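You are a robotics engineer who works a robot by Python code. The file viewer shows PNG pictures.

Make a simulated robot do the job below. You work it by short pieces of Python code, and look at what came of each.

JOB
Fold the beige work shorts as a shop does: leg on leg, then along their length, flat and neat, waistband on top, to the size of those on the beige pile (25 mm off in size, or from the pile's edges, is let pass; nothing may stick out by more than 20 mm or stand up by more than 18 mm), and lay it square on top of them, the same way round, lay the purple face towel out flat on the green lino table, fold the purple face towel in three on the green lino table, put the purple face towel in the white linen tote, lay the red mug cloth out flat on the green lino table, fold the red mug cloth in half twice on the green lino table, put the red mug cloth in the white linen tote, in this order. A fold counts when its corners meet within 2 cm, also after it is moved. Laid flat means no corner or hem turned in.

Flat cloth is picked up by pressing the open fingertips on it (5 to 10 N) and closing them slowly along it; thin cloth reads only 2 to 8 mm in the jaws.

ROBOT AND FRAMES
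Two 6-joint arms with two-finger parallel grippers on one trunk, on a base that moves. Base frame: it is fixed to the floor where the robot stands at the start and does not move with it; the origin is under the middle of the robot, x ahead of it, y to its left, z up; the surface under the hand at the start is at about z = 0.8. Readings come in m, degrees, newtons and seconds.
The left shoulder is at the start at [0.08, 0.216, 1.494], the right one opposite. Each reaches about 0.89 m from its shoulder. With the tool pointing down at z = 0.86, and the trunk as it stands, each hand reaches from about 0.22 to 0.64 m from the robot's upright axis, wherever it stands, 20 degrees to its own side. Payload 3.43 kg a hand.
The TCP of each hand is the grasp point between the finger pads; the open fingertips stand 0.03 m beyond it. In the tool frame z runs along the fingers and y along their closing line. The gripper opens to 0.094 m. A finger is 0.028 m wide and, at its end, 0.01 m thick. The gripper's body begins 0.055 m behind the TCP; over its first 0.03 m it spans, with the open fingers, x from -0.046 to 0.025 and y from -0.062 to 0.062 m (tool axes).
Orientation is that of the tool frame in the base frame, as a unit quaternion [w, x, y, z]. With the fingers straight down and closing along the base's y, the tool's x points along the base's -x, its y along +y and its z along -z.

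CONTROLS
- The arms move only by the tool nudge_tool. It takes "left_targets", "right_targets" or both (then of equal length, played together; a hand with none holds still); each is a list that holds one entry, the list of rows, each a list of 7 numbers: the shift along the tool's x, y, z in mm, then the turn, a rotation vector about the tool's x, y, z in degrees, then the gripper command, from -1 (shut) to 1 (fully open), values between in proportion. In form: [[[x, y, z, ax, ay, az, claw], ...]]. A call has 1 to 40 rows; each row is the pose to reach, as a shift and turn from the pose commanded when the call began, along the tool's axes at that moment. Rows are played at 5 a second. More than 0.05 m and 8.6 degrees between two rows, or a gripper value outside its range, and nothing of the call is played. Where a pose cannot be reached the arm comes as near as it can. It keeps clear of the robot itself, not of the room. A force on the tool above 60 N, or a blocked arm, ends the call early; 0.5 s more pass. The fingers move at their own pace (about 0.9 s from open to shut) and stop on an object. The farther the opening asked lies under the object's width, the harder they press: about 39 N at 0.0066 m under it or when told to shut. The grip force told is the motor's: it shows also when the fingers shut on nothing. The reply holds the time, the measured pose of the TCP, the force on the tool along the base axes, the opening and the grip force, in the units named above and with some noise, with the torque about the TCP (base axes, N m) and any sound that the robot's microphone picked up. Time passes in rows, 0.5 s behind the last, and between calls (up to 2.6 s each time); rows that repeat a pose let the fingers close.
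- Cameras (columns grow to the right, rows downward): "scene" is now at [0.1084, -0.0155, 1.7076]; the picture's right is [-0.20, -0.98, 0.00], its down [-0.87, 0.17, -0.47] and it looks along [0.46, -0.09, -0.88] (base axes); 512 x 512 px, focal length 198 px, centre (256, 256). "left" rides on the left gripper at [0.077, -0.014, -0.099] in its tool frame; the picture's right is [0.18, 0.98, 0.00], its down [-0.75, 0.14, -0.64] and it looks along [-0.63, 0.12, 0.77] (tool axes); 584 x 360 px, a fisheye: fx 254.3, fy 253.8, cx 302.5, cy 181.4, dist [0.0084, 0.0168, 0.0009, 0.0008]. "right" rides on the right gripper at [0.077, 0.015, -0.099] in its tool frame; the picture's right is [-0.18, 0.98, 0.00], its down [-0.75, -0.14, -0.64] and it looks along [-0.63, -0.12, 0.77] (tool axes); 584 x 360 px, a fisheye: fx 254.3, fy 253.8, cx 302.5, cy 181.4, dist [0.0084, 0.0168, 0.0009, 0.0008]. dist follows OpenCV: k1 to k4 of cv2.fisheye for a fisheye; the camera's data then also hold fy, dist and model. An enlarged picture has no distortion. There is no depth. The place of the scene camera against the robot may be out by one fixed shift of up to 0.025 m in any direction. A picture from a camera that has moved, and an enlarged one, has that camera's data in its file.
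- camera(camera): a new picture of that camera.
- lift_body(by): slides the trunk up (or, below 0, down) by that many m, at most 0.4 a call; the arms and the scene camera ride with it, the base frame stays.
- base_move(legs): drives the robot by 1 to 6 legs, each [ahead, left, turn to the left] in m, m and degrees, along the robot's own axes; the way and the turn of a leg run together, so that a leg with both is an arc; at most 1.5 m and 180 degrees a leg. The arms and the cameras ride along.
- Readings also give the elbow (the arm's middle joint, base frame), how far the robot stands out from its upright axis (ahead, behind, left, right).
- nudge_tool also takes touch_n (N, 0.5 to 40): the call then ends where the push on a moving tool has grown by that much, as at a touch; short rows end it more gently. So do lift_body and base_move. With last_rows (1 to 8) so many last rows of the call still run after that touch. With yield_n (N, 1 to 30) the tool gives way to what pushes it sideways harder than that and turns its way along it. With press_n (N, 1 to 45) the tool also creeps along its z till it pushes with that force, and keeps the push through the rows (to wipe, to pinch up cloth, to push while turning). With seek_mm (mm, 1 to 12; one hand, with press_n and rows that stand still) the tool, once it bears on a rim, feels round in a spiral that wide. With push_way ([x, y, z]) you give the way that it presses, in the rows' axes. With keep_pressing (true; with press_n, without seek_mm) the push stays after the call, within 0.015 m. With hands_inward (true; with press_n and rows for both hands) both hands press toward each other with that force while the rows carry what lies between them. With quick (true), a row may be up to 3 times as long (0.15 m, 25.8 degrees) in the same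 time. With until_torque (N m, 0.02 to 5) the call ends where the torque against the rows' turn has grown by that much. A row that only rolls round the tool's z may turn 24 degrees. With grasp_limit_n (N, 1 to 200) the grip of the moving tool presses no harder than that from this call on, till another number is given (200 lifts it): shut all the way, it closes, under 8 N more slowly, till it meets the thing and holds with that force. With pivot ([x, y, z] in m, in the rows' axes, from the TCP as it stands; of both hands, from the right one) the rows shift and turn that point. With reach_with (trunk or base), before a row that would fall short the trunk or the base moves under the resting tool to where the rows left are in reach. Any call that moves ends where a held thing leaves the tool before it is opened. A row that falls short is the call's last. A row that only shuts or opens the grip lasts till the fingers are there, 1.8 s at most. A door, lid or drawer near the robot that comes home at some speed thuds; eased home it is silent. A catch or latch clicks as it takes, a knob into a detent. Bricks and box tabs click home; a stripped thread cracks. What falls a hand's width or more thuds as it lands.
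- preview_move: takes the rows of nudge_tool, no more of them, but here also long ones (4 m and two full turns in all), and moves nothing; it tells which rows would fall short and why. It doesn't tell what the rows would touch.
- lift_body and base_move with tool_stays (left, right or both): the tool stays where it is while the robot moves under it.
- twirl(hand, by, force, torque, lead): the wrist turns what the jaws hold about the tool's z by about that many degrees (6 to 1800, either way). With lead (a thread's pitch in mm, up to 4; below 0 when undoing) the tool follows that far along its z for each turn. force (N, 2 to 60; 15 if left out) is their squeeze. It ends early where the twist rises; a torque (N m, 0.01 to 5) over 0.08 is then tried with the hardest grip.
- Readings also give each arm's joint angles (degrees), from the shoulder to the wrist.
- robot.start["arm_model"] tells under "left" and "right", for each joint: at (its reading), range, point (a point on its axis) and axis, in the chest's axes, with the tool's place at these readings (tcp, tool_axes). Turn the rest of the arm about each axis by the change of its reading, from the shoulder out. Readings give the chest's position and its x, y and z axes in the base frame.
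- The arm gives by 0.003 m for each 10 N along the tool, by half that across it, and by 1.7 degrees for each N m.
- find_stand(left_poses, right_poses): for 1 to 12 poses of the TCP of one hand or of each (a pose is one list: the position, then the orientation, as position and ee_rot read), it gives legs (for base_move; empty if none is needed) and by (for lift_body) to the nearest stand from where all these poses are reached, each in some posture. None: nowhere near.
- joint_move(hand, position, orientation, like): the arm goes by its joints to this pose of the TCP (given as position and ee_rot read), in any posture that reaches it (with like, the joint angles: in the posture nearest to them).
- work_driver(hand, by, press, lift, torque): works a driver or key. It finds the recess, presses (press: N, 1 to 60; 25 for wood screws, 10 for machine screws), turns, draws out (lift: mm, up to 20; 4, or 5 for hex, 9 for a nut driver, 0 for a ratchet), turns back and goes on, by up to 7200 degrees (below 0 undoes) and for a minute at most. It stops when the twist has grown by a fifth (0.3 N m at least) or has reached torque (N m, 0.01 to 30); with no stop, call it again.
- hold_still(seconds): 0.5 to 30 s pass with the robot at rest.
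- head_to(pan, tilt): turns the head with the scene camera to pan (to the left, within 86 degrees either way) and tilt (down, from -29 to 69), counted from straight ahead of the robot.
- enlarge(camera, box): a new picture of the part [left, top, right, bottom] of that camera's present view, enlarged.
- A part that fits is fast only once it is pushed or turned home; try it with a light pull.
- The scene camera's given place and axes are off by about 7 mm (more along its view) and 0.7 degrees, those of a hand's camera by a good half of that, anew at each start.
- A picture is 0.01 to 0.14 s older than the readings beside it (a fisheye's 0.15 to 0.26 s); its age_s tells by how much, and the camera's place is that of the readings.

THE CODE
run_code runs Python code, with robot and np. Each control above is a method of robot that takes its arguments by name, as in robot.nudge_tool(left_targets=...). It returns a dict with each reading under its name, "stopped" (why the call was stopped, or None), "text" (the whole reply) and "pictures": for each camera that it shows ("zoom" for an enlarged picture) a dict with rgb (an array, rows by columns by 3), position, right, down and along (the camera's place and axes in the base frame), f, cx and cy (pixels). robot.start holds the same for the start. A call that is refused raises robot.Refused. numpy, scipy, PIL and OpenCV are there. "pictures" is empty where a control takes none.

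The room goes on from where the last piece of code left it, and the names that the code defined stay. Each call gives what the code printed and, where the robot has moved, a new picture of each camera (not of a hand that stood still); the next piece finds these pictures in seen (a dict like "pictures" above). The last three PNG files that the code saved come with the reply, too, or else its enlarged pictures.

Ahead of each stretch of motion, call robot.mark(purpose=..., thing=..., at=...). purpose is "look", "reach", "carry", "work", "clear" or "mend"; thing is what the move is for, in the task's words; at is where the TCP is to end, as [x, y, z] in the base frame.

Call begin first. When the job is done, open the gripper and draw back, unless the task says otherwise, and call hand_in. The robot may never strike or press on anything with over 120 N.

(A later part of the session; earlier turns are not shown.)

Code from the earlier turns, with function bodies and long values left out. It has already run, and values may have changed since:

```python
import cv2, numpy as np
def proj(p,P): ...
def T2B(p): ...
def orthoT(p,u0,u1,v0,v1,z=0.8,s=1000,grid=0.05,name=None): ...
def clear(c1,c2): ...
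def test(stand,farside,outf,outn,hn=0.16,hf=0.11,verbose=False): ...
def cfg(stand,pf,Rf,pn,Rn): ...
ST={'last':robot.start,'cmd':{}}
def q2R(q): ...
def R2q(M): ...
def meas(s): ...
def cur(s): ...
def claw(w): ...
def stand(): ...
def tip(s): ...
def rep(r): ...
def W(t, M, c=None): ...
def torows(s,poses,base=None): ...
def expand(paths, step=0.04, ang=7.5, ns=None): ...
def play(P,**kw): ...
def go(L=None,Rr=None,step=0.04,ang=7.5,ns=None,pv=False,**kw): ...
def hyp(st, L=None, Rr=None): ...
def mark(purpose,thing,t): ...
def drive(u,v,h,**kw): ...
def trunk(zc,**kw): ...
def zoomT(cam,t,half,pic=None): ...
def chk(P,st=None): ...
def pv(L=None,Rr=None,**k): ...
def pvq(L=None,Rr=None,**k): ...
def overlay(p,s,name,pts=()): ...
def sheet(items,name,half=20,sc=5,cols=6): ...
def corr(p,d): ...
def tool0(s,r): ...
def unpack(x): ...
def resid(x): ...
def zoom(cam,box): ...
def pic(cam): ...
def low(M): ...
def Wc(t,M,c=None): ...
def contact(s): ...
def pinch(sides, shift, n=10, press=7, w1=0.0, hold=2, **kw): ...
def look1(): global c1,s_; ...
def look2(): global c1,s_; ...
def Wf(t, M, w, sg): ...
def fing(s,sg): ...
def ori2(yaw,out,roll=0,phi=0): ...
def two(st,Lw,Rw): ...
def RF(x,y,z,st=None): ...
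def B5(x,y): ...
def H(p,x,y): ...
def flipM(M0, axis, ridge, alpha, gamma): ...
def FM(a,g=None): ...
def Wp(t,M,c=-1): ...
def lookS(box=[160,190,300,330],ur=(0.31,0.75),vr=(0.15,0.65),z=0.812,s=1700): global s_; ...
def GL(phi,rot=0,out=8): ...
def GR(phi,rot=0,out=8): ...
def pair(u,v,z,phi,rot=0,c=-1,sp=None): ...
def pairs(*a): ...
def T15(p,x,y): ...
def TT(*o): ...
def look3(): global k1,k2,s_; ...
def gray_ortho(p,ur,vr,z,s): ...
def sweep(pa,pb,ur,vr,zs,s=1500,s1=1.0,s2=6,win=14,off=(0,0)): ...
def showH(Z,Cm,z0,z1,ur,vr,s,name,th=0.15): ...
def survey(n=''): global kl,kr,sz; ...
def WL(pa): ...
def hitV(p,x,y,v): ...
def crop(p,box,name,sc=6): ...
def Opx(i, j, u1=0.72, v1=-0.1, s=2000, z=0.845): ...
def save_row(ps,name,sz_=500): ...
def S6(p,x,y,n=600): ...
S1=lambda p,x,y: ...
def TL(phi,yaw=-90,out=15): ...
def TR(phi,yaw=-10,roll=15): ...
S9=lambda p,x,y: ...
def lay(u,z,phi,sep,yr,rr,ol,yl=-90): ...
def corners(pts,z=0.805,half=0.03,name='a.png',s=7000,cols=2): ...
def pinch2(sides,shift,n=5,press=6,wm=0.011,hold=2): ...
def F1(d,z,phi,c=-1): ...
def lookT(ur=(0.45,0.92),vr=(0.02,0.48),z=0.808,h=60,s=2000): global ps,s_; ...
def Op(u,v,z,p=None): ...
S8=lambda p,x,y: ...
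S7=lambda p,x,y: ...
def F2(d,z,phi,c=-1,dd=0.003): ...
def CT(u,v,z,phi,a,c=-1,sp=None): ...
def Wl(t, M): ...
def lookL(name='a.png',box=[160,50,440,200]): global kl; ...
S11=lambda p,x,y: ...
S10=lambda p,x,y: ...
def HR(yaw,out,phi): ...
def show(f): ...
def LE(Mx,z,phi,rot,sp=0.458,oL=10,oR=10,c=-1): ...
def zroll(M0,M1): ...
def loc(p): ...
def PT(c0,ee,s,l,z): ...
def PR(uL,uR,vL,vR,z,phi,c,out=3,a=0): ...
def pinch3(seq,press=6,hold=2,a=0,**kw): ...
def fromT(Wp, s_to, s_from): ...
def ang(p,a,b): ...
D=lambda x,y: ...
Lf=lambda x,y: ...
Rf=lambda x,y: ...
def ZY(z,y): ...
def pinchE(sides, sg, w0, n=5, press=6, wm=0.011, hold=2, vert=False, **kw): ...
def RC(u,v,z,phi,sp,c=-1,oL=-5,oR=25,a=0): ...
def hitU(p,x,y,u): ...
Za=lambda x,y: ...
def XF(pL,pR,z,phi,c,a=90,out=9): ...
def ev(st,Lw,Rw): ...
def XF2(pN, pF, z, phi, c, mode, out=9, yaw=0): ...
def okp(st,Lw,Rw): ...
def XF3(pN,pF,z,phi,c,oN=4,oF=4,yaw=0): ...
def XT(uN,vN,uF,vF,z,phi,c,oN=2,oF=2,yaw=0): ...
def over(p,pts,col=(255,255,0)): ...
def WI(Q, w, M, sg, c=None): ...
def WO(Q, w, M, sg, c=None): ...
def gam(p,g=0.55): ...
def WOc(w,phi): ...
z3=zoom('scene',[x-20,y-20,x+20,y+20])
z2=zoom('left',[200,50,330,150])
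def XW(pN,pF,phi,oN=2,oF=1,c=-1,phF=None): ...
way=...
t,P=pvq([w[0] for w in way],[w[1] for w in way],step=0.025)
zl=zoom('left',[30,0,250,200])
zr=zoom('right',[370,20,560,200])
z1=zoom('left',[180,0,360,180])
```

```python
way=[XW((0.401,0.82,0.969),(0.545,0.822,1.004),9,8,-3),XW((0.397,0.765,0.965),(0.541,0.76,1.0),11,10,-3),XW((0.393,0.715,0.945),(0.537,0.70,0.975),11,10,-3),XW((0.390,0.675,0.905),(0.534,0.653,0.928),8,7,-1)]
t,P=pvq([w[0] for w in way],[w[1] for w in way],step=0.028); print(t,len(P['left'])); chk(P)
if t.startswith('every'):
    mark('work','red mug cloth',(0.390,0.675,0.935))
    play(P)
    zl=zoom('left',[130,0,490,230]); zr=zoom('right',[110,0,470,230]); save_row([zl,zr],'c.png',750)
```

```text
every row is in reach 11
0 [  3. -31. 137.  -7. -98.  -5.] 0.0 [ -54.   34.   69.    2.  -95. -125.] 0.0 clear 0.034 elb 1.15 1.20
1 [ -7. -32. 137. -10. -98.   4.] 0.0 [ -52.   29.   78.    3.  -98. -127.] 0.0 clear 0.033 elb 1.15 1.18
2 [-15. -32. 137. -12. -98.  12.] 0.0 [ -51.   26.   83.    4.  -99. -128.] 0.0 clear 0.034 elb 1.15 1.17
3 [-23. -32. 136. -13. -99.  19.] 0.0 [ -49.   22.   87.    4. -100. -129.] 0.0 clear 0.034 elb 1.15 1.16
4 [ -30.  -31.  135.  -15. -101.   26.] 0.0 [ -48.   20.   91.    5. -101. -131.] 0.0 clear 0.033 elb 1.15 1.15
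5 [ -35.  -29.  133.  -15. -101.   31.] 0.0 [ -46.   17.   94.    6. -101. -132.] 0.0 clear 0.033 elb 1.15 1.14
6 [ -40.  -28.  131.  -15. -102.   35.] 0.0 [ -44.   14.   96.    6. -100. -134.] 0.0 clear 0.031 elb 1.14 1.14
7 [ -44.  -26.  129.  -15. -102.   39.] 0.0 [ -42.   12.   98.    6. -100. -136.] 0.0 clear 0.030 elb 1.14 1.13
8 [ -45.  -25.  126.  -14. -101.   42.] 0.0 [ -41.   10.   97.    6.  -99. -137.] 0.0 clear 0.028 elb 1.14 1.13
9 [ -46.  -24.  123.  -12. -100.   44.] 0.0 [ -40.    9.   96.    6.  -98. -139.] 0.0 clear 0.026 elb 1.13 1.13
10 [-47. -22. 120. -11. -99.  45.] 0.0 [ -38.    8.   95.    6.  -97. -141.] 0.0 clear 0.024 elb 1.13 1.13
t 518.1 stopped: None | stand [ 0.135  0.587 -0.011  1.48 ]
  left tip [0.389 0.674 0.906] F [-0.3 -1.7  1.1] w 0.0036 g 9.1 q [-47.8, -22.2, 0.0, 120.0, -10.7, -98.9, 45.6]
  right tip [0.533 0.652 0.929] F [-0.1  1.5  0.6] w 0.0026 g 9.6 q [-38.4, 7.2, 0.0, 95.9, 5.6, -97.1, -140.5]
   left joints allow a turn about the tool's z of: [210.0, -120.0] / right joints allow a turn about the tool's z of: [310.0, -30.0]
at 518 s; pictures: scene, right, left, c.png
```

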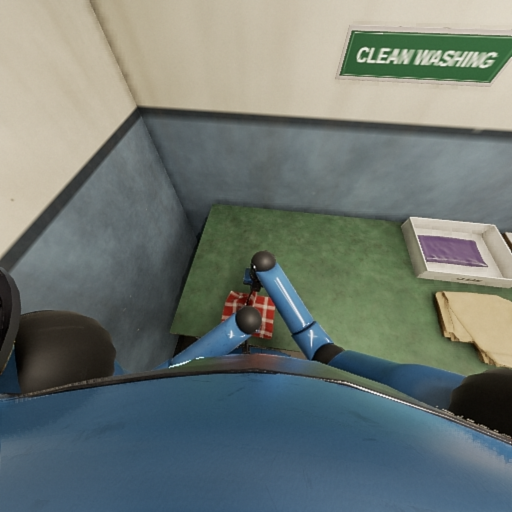

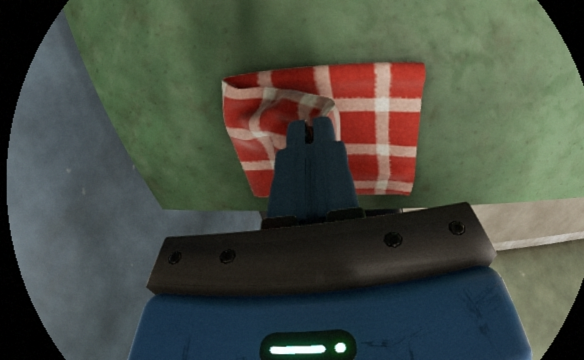

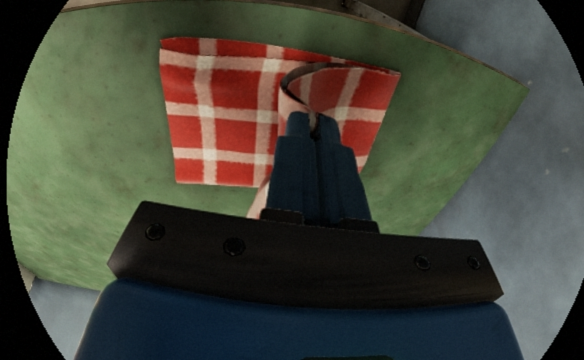

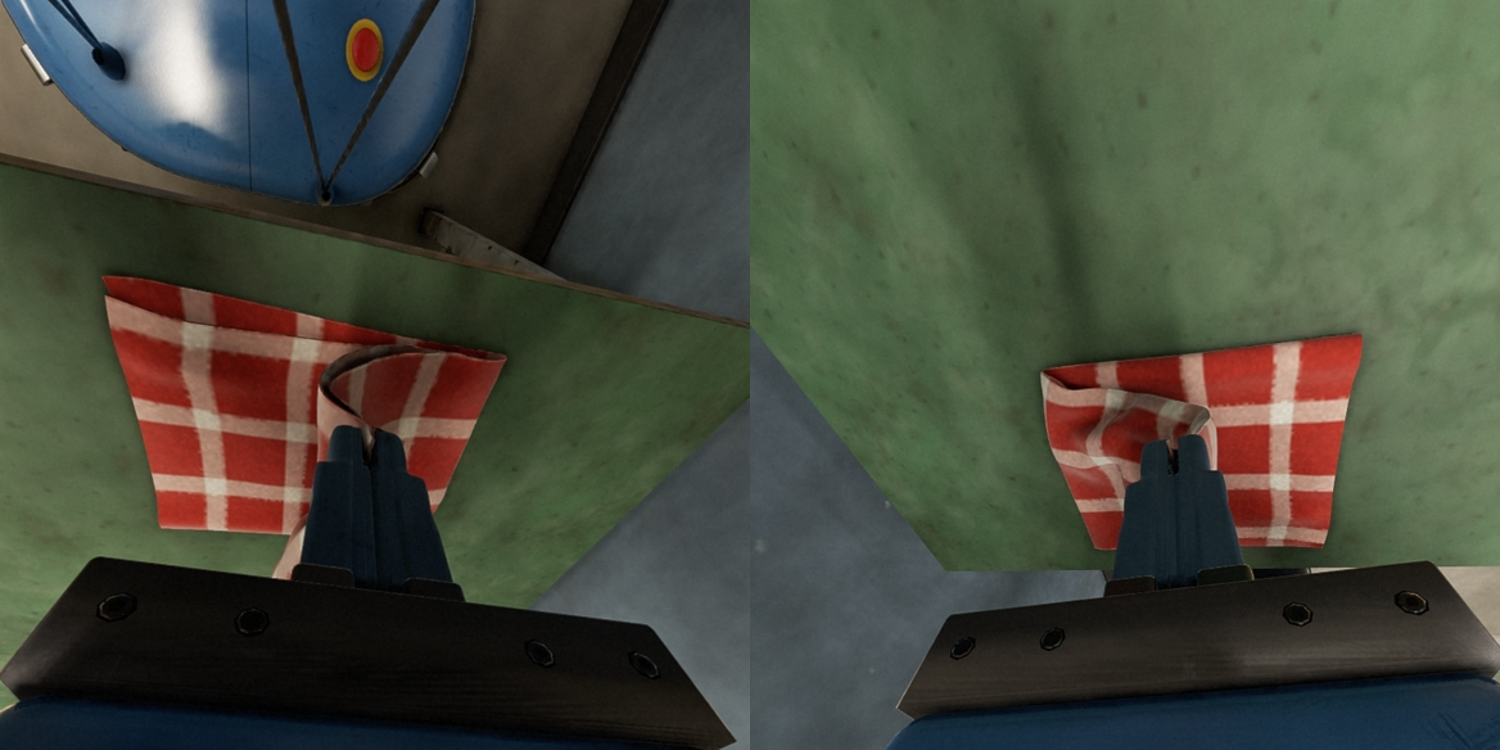

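```python
zl=zoom('left',[150,10,420,220]); zr=zoom('right',[200,30,450,220])
orthoT(zl,0.33,0.61,0.50,0.84,0.803,s=2600,grid=0.02,name='a.png')
orthoT(zr,0.33,0.61,0.50,0.84,0.803,s=2600,grid=0.02,name='b.png')
z1=zoom('left',[260,40,410,160]); z2=zoom('right',[210,50,360,170]); save_row([gam(z1,0.7),gam(z2,0.7)],'c.png',800)
```

```text
at 518 s; pictures: a.png, b.png, c.png
```

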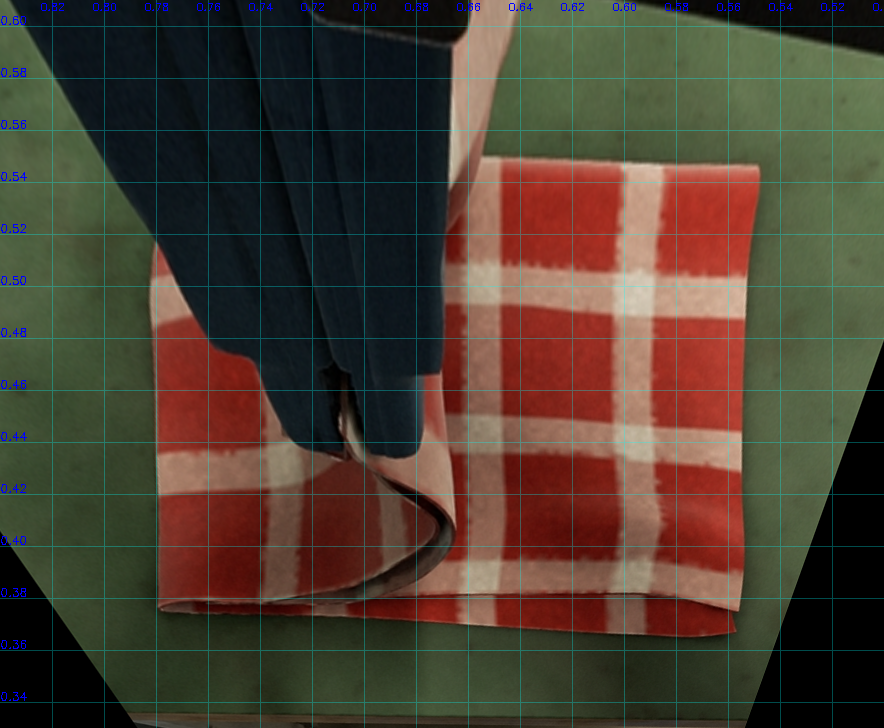

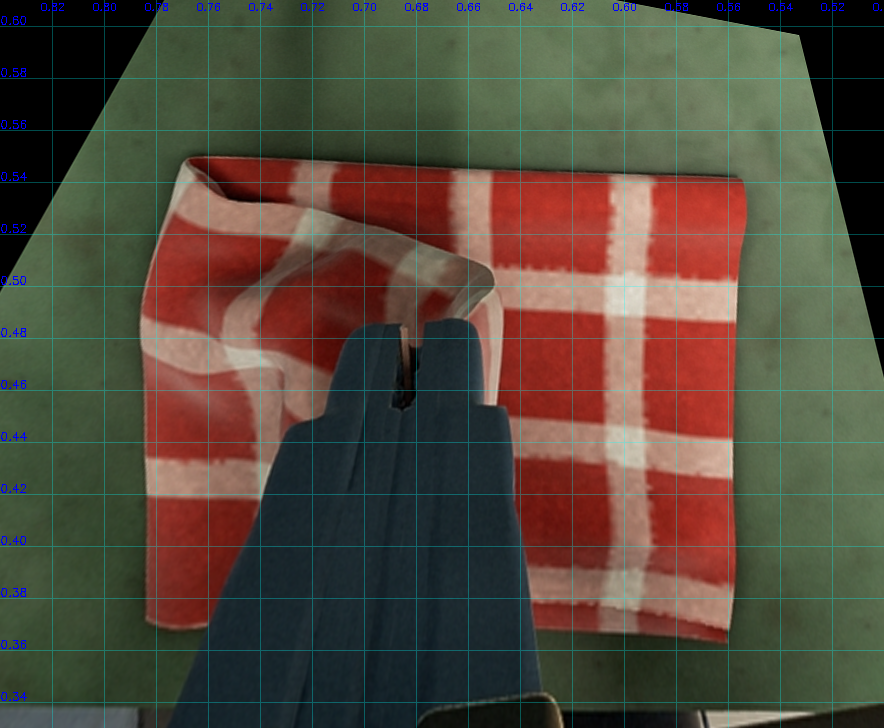

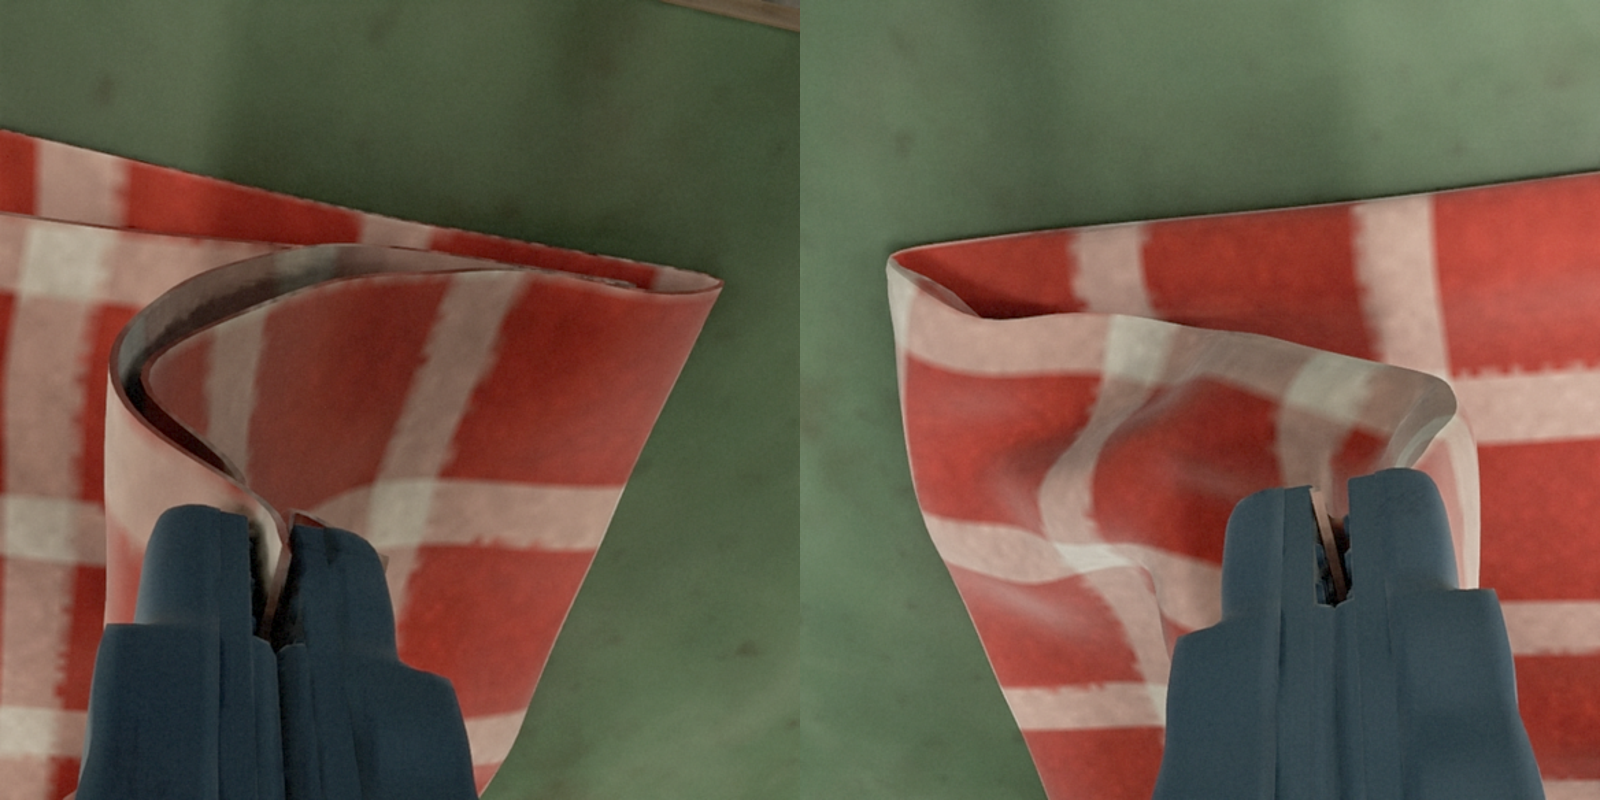

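```python
ps=pic('scene'); x,y=proj(ps,T2B([0.52,0.73,0.81])); z3=zoom('scene',[x-17,y-17,x+17,y+17])
z2=zoom('right',[212,55,332,175])
save_row([gam(z2,0.7),gam(z3,0.8)],'c.png',800)
lookT((0.33,0.61),(0.50,0.84),0.806,45,2600)
```

```text
at 518 s; pictures: c.png, a.png
```

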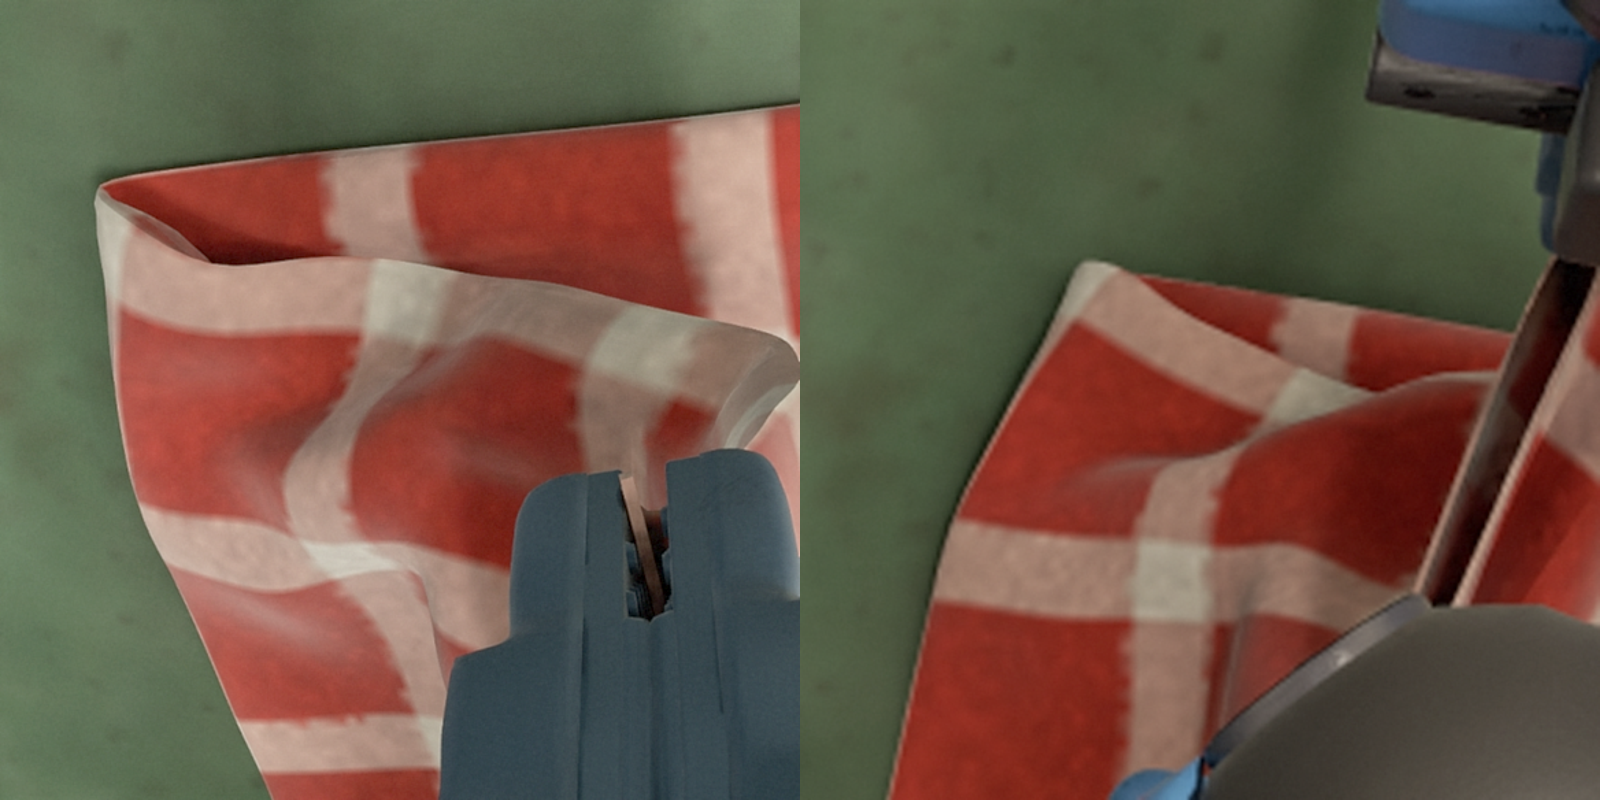

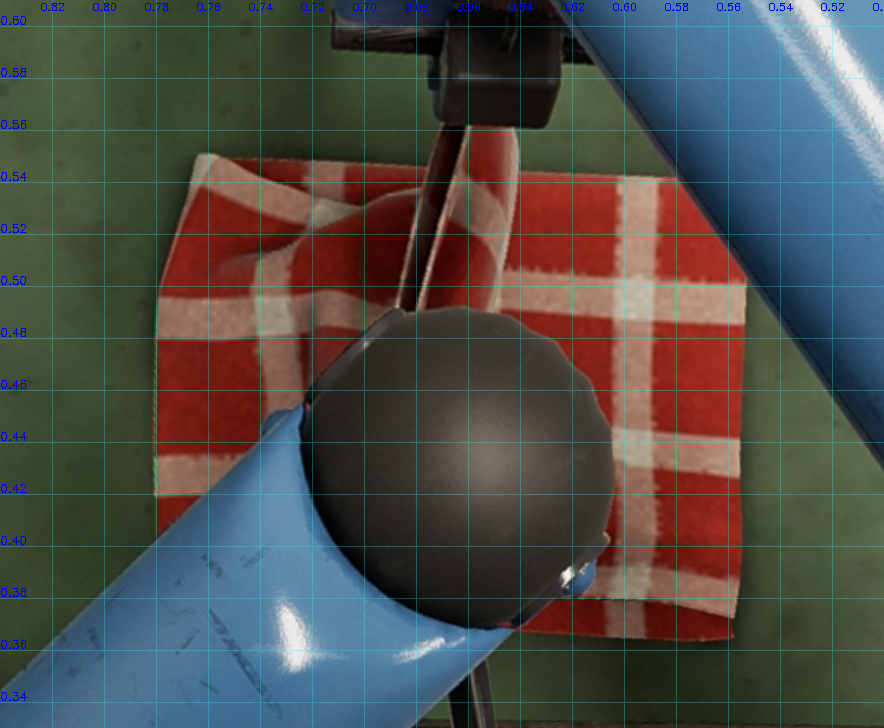

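```python
way=[XW((0.393,0.715,0.940),(0.538,0.705,0.972),11,10,-3),XW((0.396,0.765,0.958),(0.543,0.77,1.0),11,10,-3),XW((0.398,0.815,0.962),(0.547,0.835,1.008),7,8,-3),XW((0.399,0.848,0.962),(0.549,0.876,1.008),3,6,-2)]
t,P=pvq([w[0] for w in way],[w[1] for w in way],step=0.04); print(t,len(P['left']))
if t.startswith('every'):
    mark('mend','red mug cloth',(0.399,0.848,0.992))
    play(P)
    zl=zoom('left',[30,0,350,220]); zr=zoom('right',[300,20,560,220]); save_row([gam(zl,0.8),gam(zr,0.8)],'c.png',800)
    lookT((0.30,0.70),(0.50,0.98),0.803,90,1800)
```

```text
every row is in reach 8
t 520.1 stopped: None | stand [ 0.135  0.588 -0.011  1.48 ]
  left tip [0.399 0.849 0.964] F [ 2.2 -1.4 -1.1] w 0.0036 g 8.7 q [12.3, -30.9, 0.0, 136.1, -1.4, -98.4, -13.1]
  right tip [0.547 0.876 1.008] F [-1.2 -0.4 -2.1] w 0.0026 g 9.9 q [-56.6, 42.1, 0.0, 55.8, 0.1, -94.5, -123.2]
   left joints allow a turn about the tool's z of: [160.0, -180.0] / right joints allow a turn about the tool's z of: [290.0, -40.0]
at 521 s; pictures: scene, right, left, c.png, a.png
```

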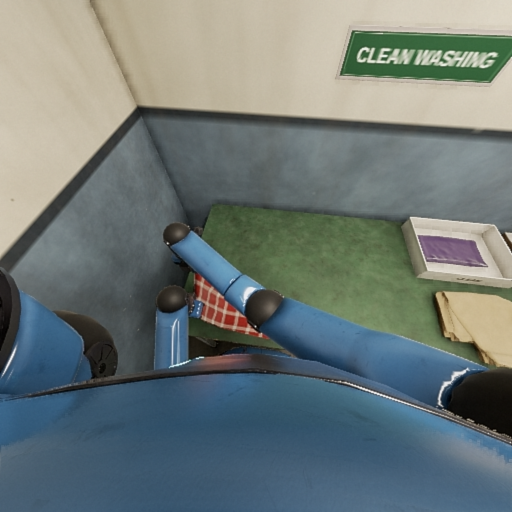

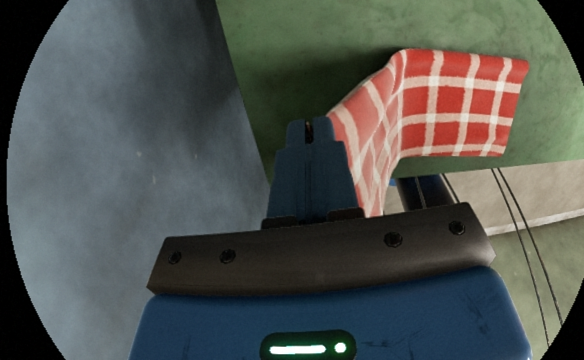

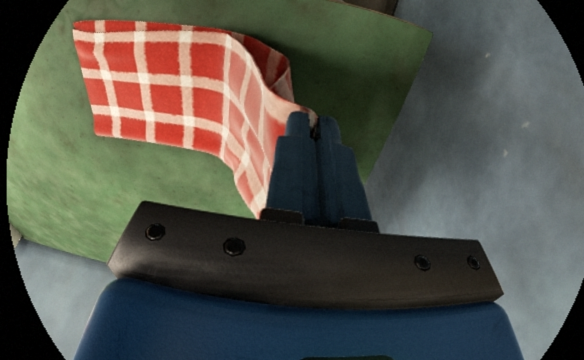

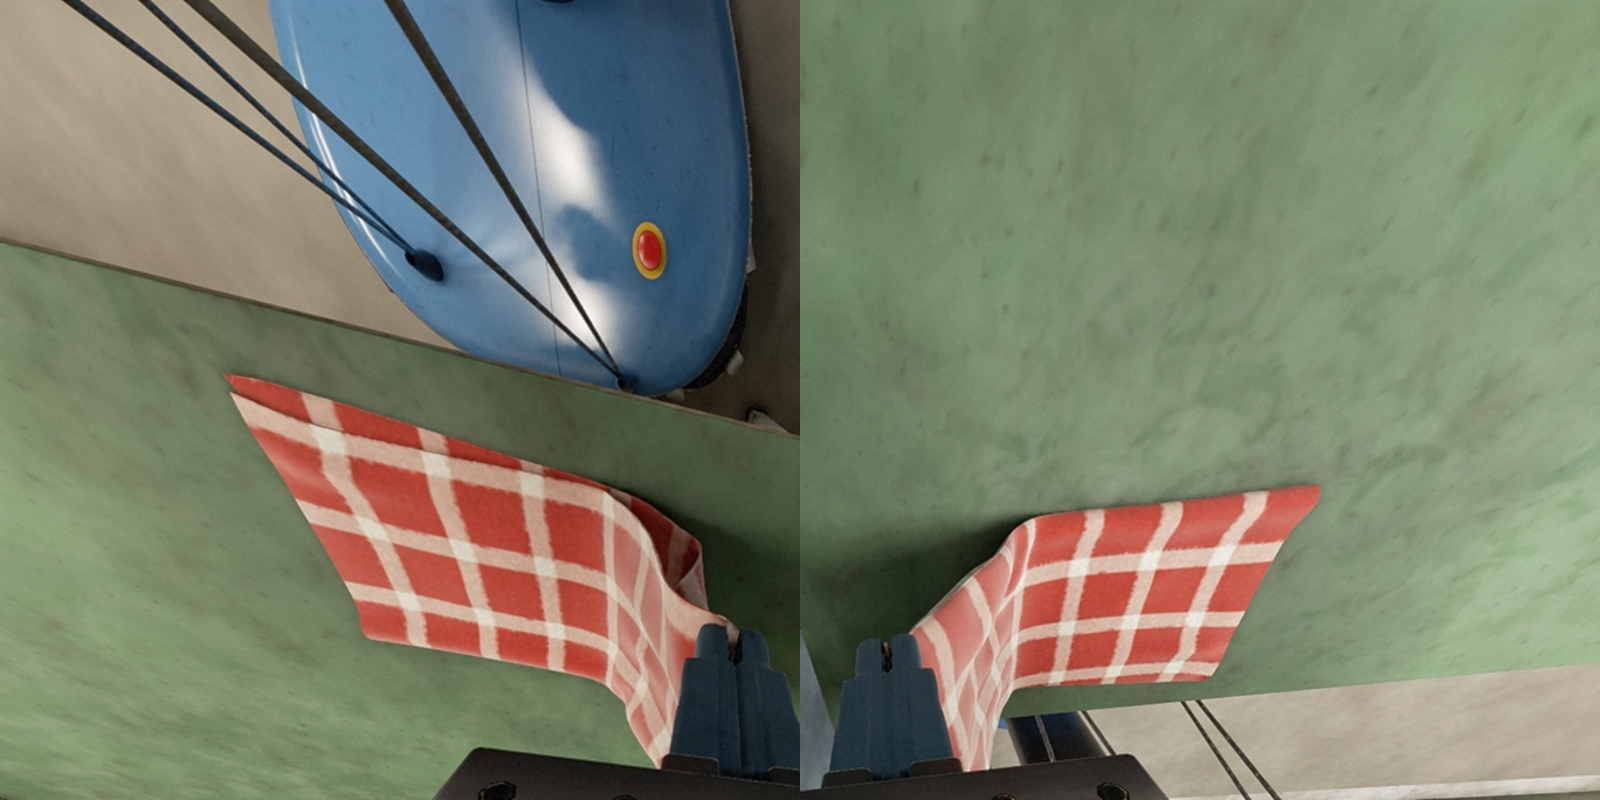

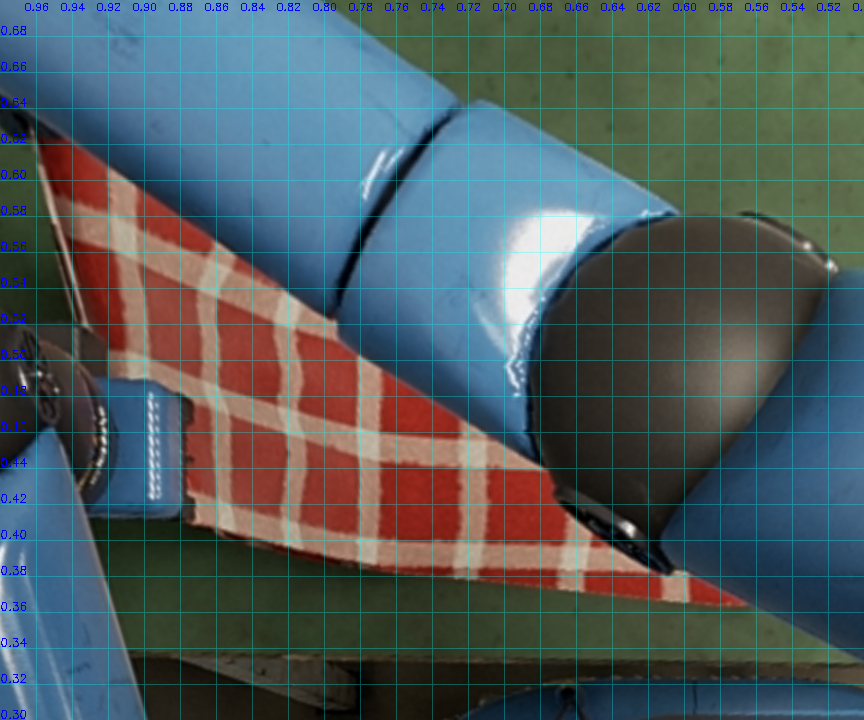

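```python
zr=zoom('right',[360,20,550,200])
orthoT(zr,0.33,0.61,0.52,0.86,0.803,s=2600,grid=0.02,name='b.png')
z2=zoom('right',[320,30,450,160]); z1=zoom('left',[200,15,340,155]); save_row([gam(z1,0.7),gam(z2,0.8)],'c.png',800)
```

```text
at 521 s; pictures: b.png, c.png
```

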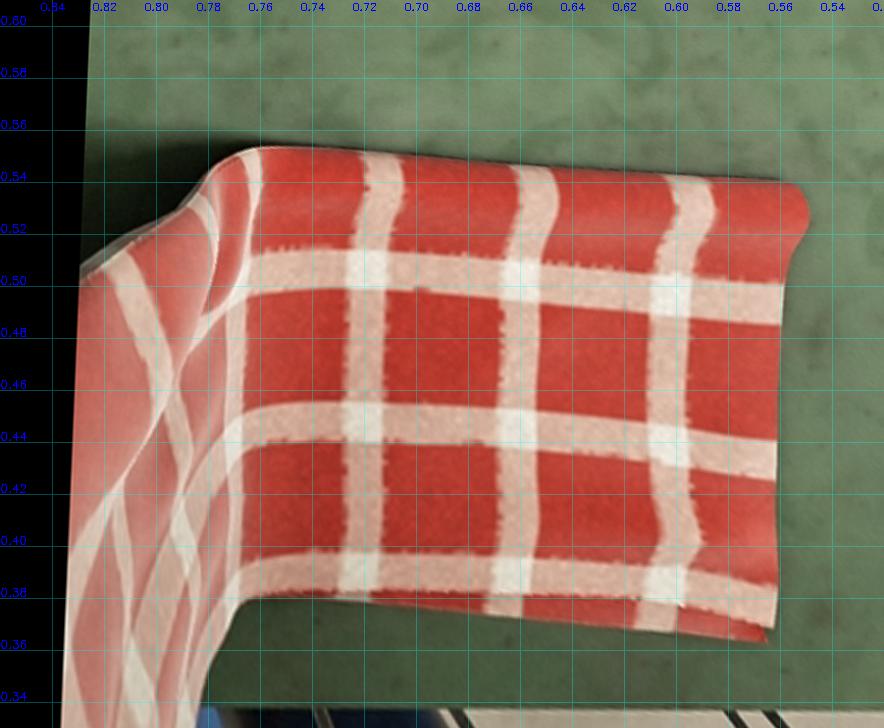

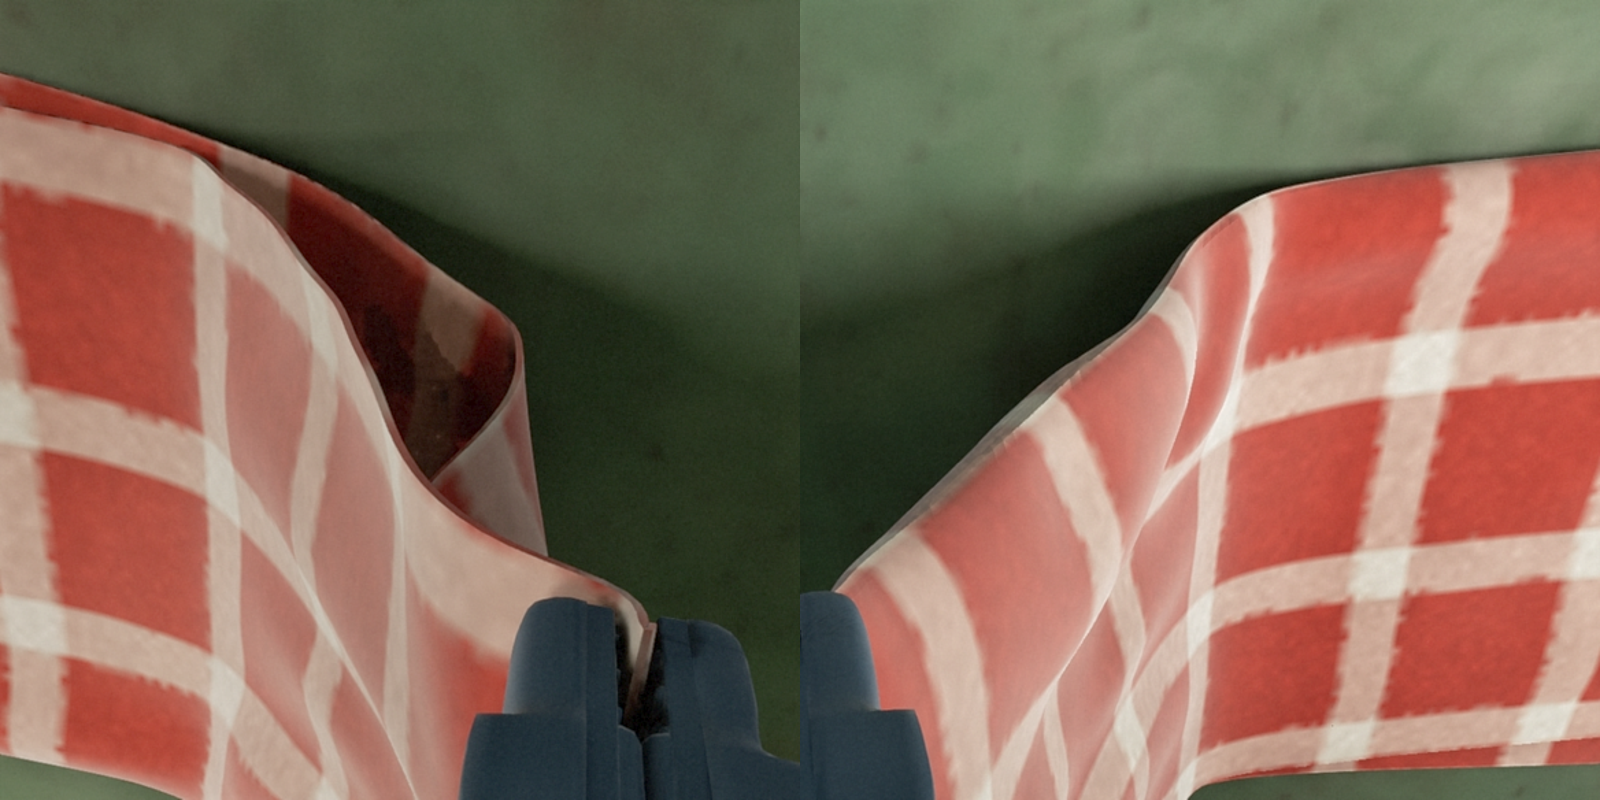

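```python
k=584/800
for nm,x,y in (('b s4',255,160),('b s3',455,283),('b turn',520,345),('b hide',435,482),('t s4',205,160),('t s3',318,290),('t s2',390,440),('t',520,555)):
    print(nm,[hitU(z1,x*k,y*k,u).round(3) for u in (0.38,0.39,0.40,0.42)])
z4=zoom('left',[270,70,360,160]); z5=zoom('left',[255,50,315,125])
save_row([gam(z4,0.55),gam(z5,0.5)],'c.png',800)
print(ST['last']['left_gripper_width'])
```

```text
b s4 [array([0.38 , 0.784, 0.83 ]), array([0.39 , 0.777, 0.791]), array([0.4  , 0.77 , 0.752]), array([0.42 , 0.756, 0.674])]
b s3 [array([0.38 , 0.823, 0.876]), array([0.39 , 0.822, 0.845]), array([0.4  , 0.822, 0.813]), array([0.42, 0.82, 0.75])]
b turn [array([0.38 , 0.834, 0.898]), array([0.39 , 0.835, 0.87 ]), array([0.4  , 0.836, 0.842]), array([0.42 , 0.838, 0.785])]
b hide [array([0.38 , 0.824, 0.946]), array([0.39 , 0.824, 0.926]), array([0.4  , 0.823, 0.905]), array([0.42 , 0.822, 0.864])]
t s4 [array([0.38 , 0.776, 0.835]), array([0.39 , 0.767, 0.798]), array([0.4  , 0.759, 0.76 ]), array([0.42 , 0.743, 0.684])]
t s3 [array([0.38 , 0.803, 0.89 ]), array([0.39 , 0.799, 0.861]), array([0.4  , 0.795, 0.831]), array([0.42 , 0.788, 0.772])]
t s2 [array([0.38 , 0.818, 0.937]), array([0.39 , 0.817, 0.915]), array([0.4  , 0.815, 0.893]), array([0.42 , 0.812, 0.849])]
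t [array([0.38 , 0.835, 0.961]), array([0.39 , 0.836, 0.942]), array([0.4  , 0.837, 0.924]), array([0.42 , 0.839, 0.887])]
0.0036
at 521 s; pictures: c.png
```

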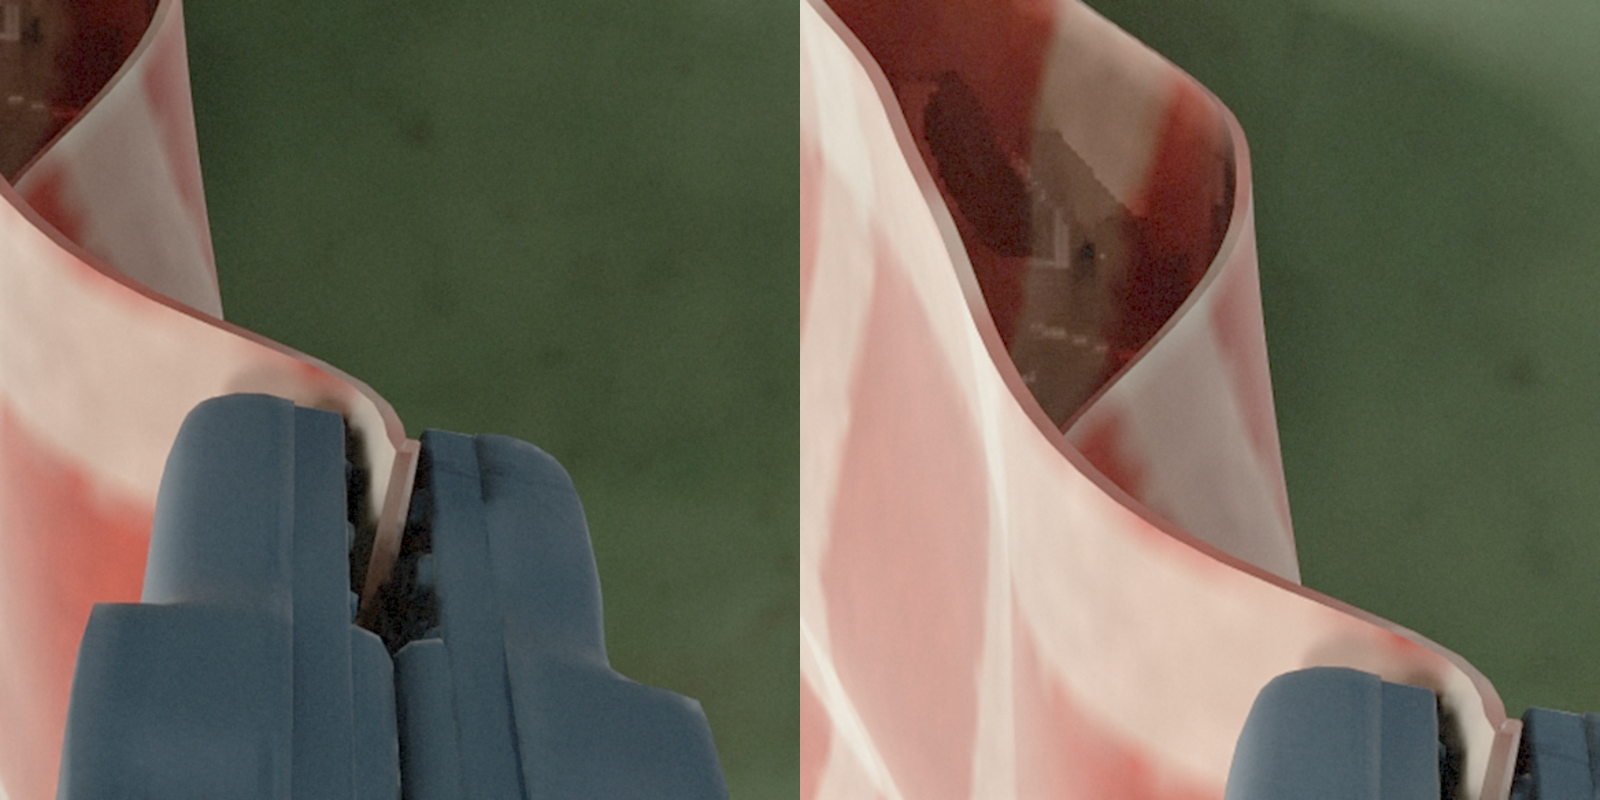

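```python
way=[XW((0.398,0.82,0.964),(0.546,0.828,0.997),8,8,-3),XW((0.396,0.768,0.961),(0.543,0.768,0.989),11,10,-3),XW((0.393,0.718,0.941),(0.538,0.708,0.964),11,10,-3),XW((0.390,0.678,0.902),(0.534,0.660,0.920),8,7,-1)]
t,P=pvq([w[0] for w in way],[w[1] for w in way],step=0.028); print(t,len(P['left']))
if t.startswith('every'):
    mark('work','red mug cloth',(0.390,0.678,0.932))
    play(P)
    z1=zoom('left',[260,40,410,160]); z2=zoom('right',[210,50,360,170]); save_row([gam(z1,0.7),gam(z2,0.7)],'c.png',800)
    lookT((0.33,0.61),(0.50,0.84),0.806,45,2600)
```

```text
every row is in reach 11
t 523.6 stopped: None | stand [ 0.135  0.587 -0.011  1.48 ]
  left tip [0.388 0.678 0.903] F [-1.2 -0.8 -0.4] w 0.0036 g 8.2 q [-47.2, -22.9, 0.0, 119.9, -10.6, -97.8, 45.2]
  right tip [0.533 0.659 0.921] F [1.5 1.7 1.7] w 0.0026 g 9.9 q [-39.2, 7.9, 0.0, 93.7, 5.5, -95.8, -140.0]
   left joints allow a turn about the tool's z of: [210.0, -120.0] / right joints allow a turn about the tool's z of: [310.0, -30.0]
at 524 s; pictures: scene, right, left, c.png, a.png
```

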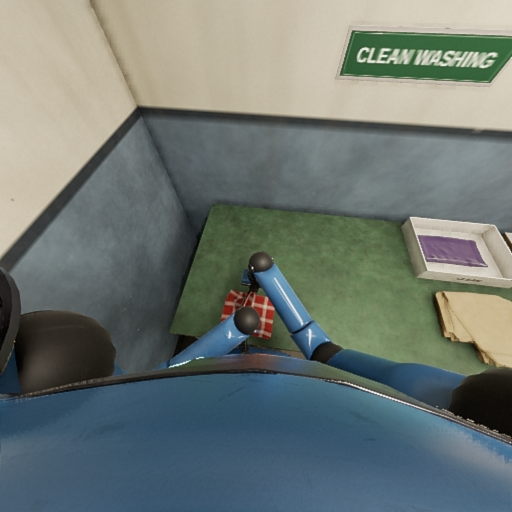

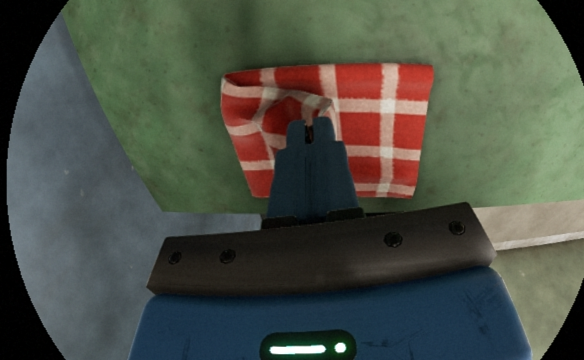

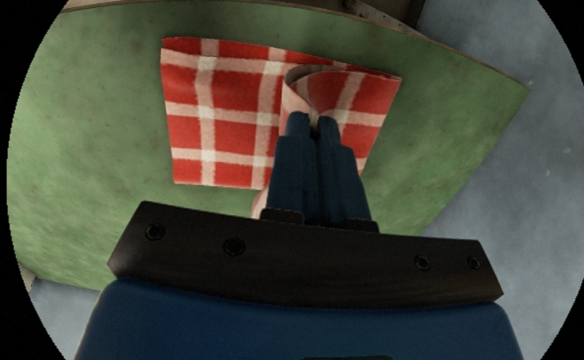

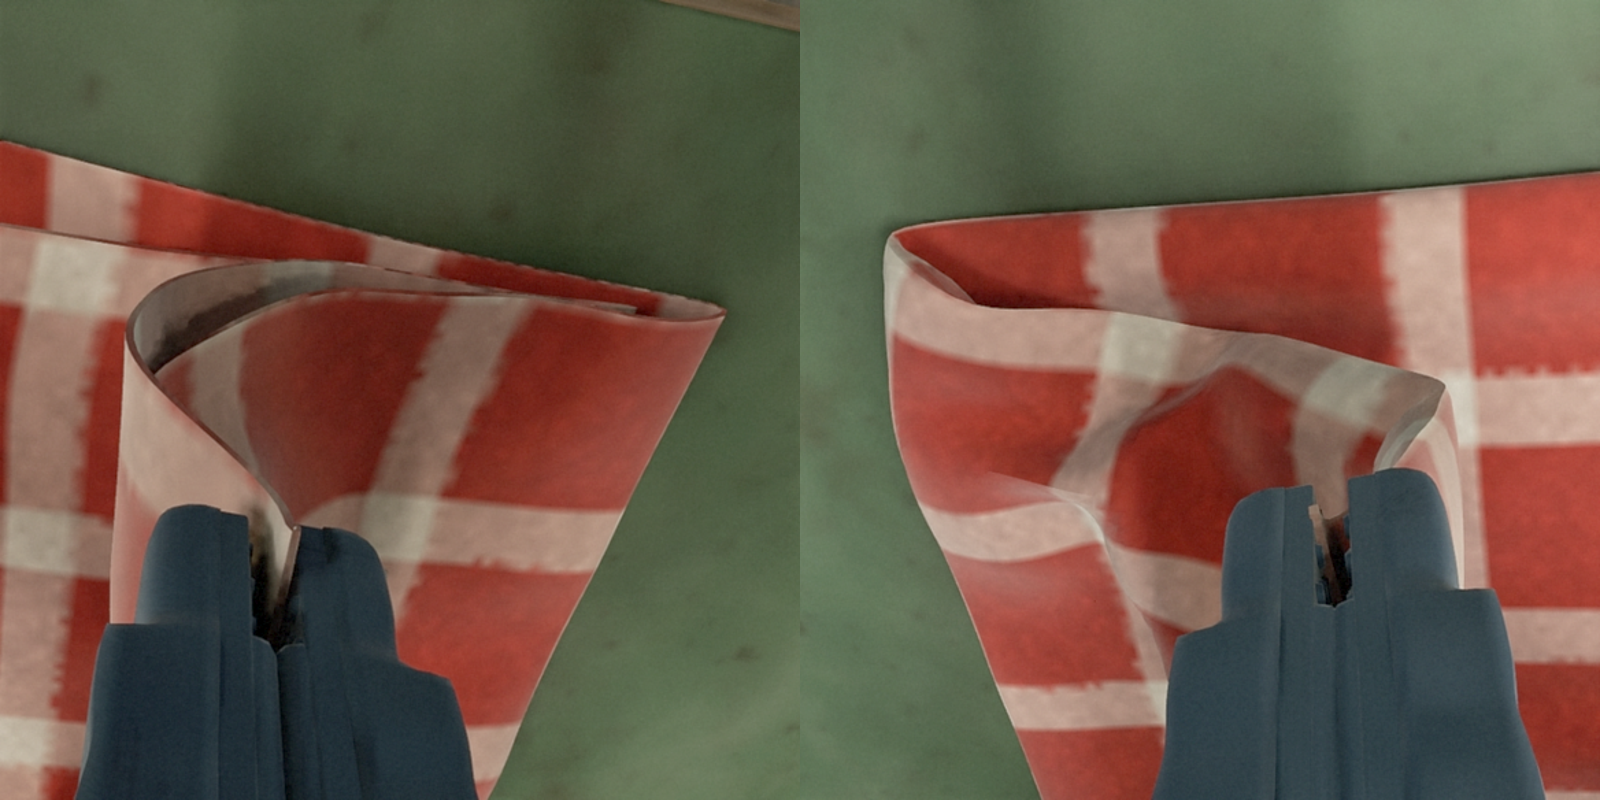

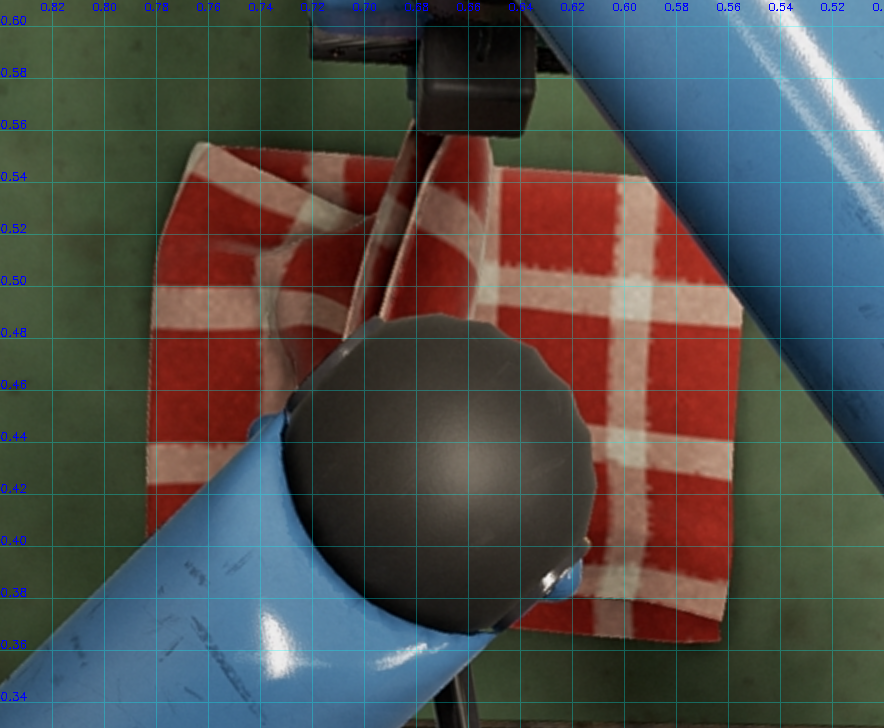

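```python
way=[XW((0.393,0.72,0.935),(0.538,0.71,0.96),11,10,-3),XW((0.397,0.78,0.950),(0.544,0.78,0.982),10,9,-3),XW((0.400,0.84,0.943),(0.549,0.85,0.977),5,6,-3,phF=7),XW((0.402,0.891,0.925),(0.552,0.913,0.951),2,5,-3,phF=8)]
t,P=pvq([w[0] for w in way],[w[1] for w in way],step=0.04); print(t,len(P['left'])); chk(P)
if t.startswith('every'):
    mark('mend','red mug cloth',(0.402,0.891,0.955))
    play(P)
    zl=zoom('left',[60,0,340,200]); zr=zoom('right',[300,20,560,220]); save_row([gam(zl,0.8),gam(zr,0.8)],'c.png',800)
```

```text
left hand would fall short: row 8 (row 8: the arm would meet the robot's body; short by 0.025 m and 1.0 degrees; no clear posture reaches the last pose from here; it does 8
0 [-45. -25. 124. -13. -99.  42.] 0.0 [ -41.   10.   94.    6.  -96. -137.] 0.0 clear 0.026 elb 1.14 1.13
1 [ -42.  -27.  128.  -15. -100.   39.] 0.0 [ -43.   12.   94.    6.  -97. -135.] 0.0 clear 0.029 elb 1.14 1.13
2 [-34. -30. 131. -14. -98.  30.] 0.0 [ -47.   17.   90.    5.  -97. -132.] 0.0 clear 0.031 elb 1.15 1.14
3 [-23. -32. 133. -13. -97.  20.] 0.0 [ -49.   22.   84.    4.  -97. -130.] 0.0 clear 0.033 elb 1.15 1.16
4 [ -8. -33. 133.  -8. -94.   7.] 0.0 [ -52.   28.   75.    3.  -94. -127.] 0.0 clear 0.035 elb 1.16 1.18
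5 [  6. -31. 132.  -4. -94.  -7.] 0.0 [ -54.   34.   64.    2.  -91. -125.] 0.0 clear 0.037 elb 1.15 1.20
6 [ 17. -30. 130.  -2. -94. -17.] 0.0 [ -56.   40.   52.    2.  -84. -124.] 0.0 clear 0.040 elb 1.15 1.23
7 [ 26. -27. 127.   0. -94. -26.] 0.0 [ -57.   49.   33.    2.  -73. -123.] 0.0 clear 0.044 elb 1.14 1.27
at 524 s; pictures: scene
```

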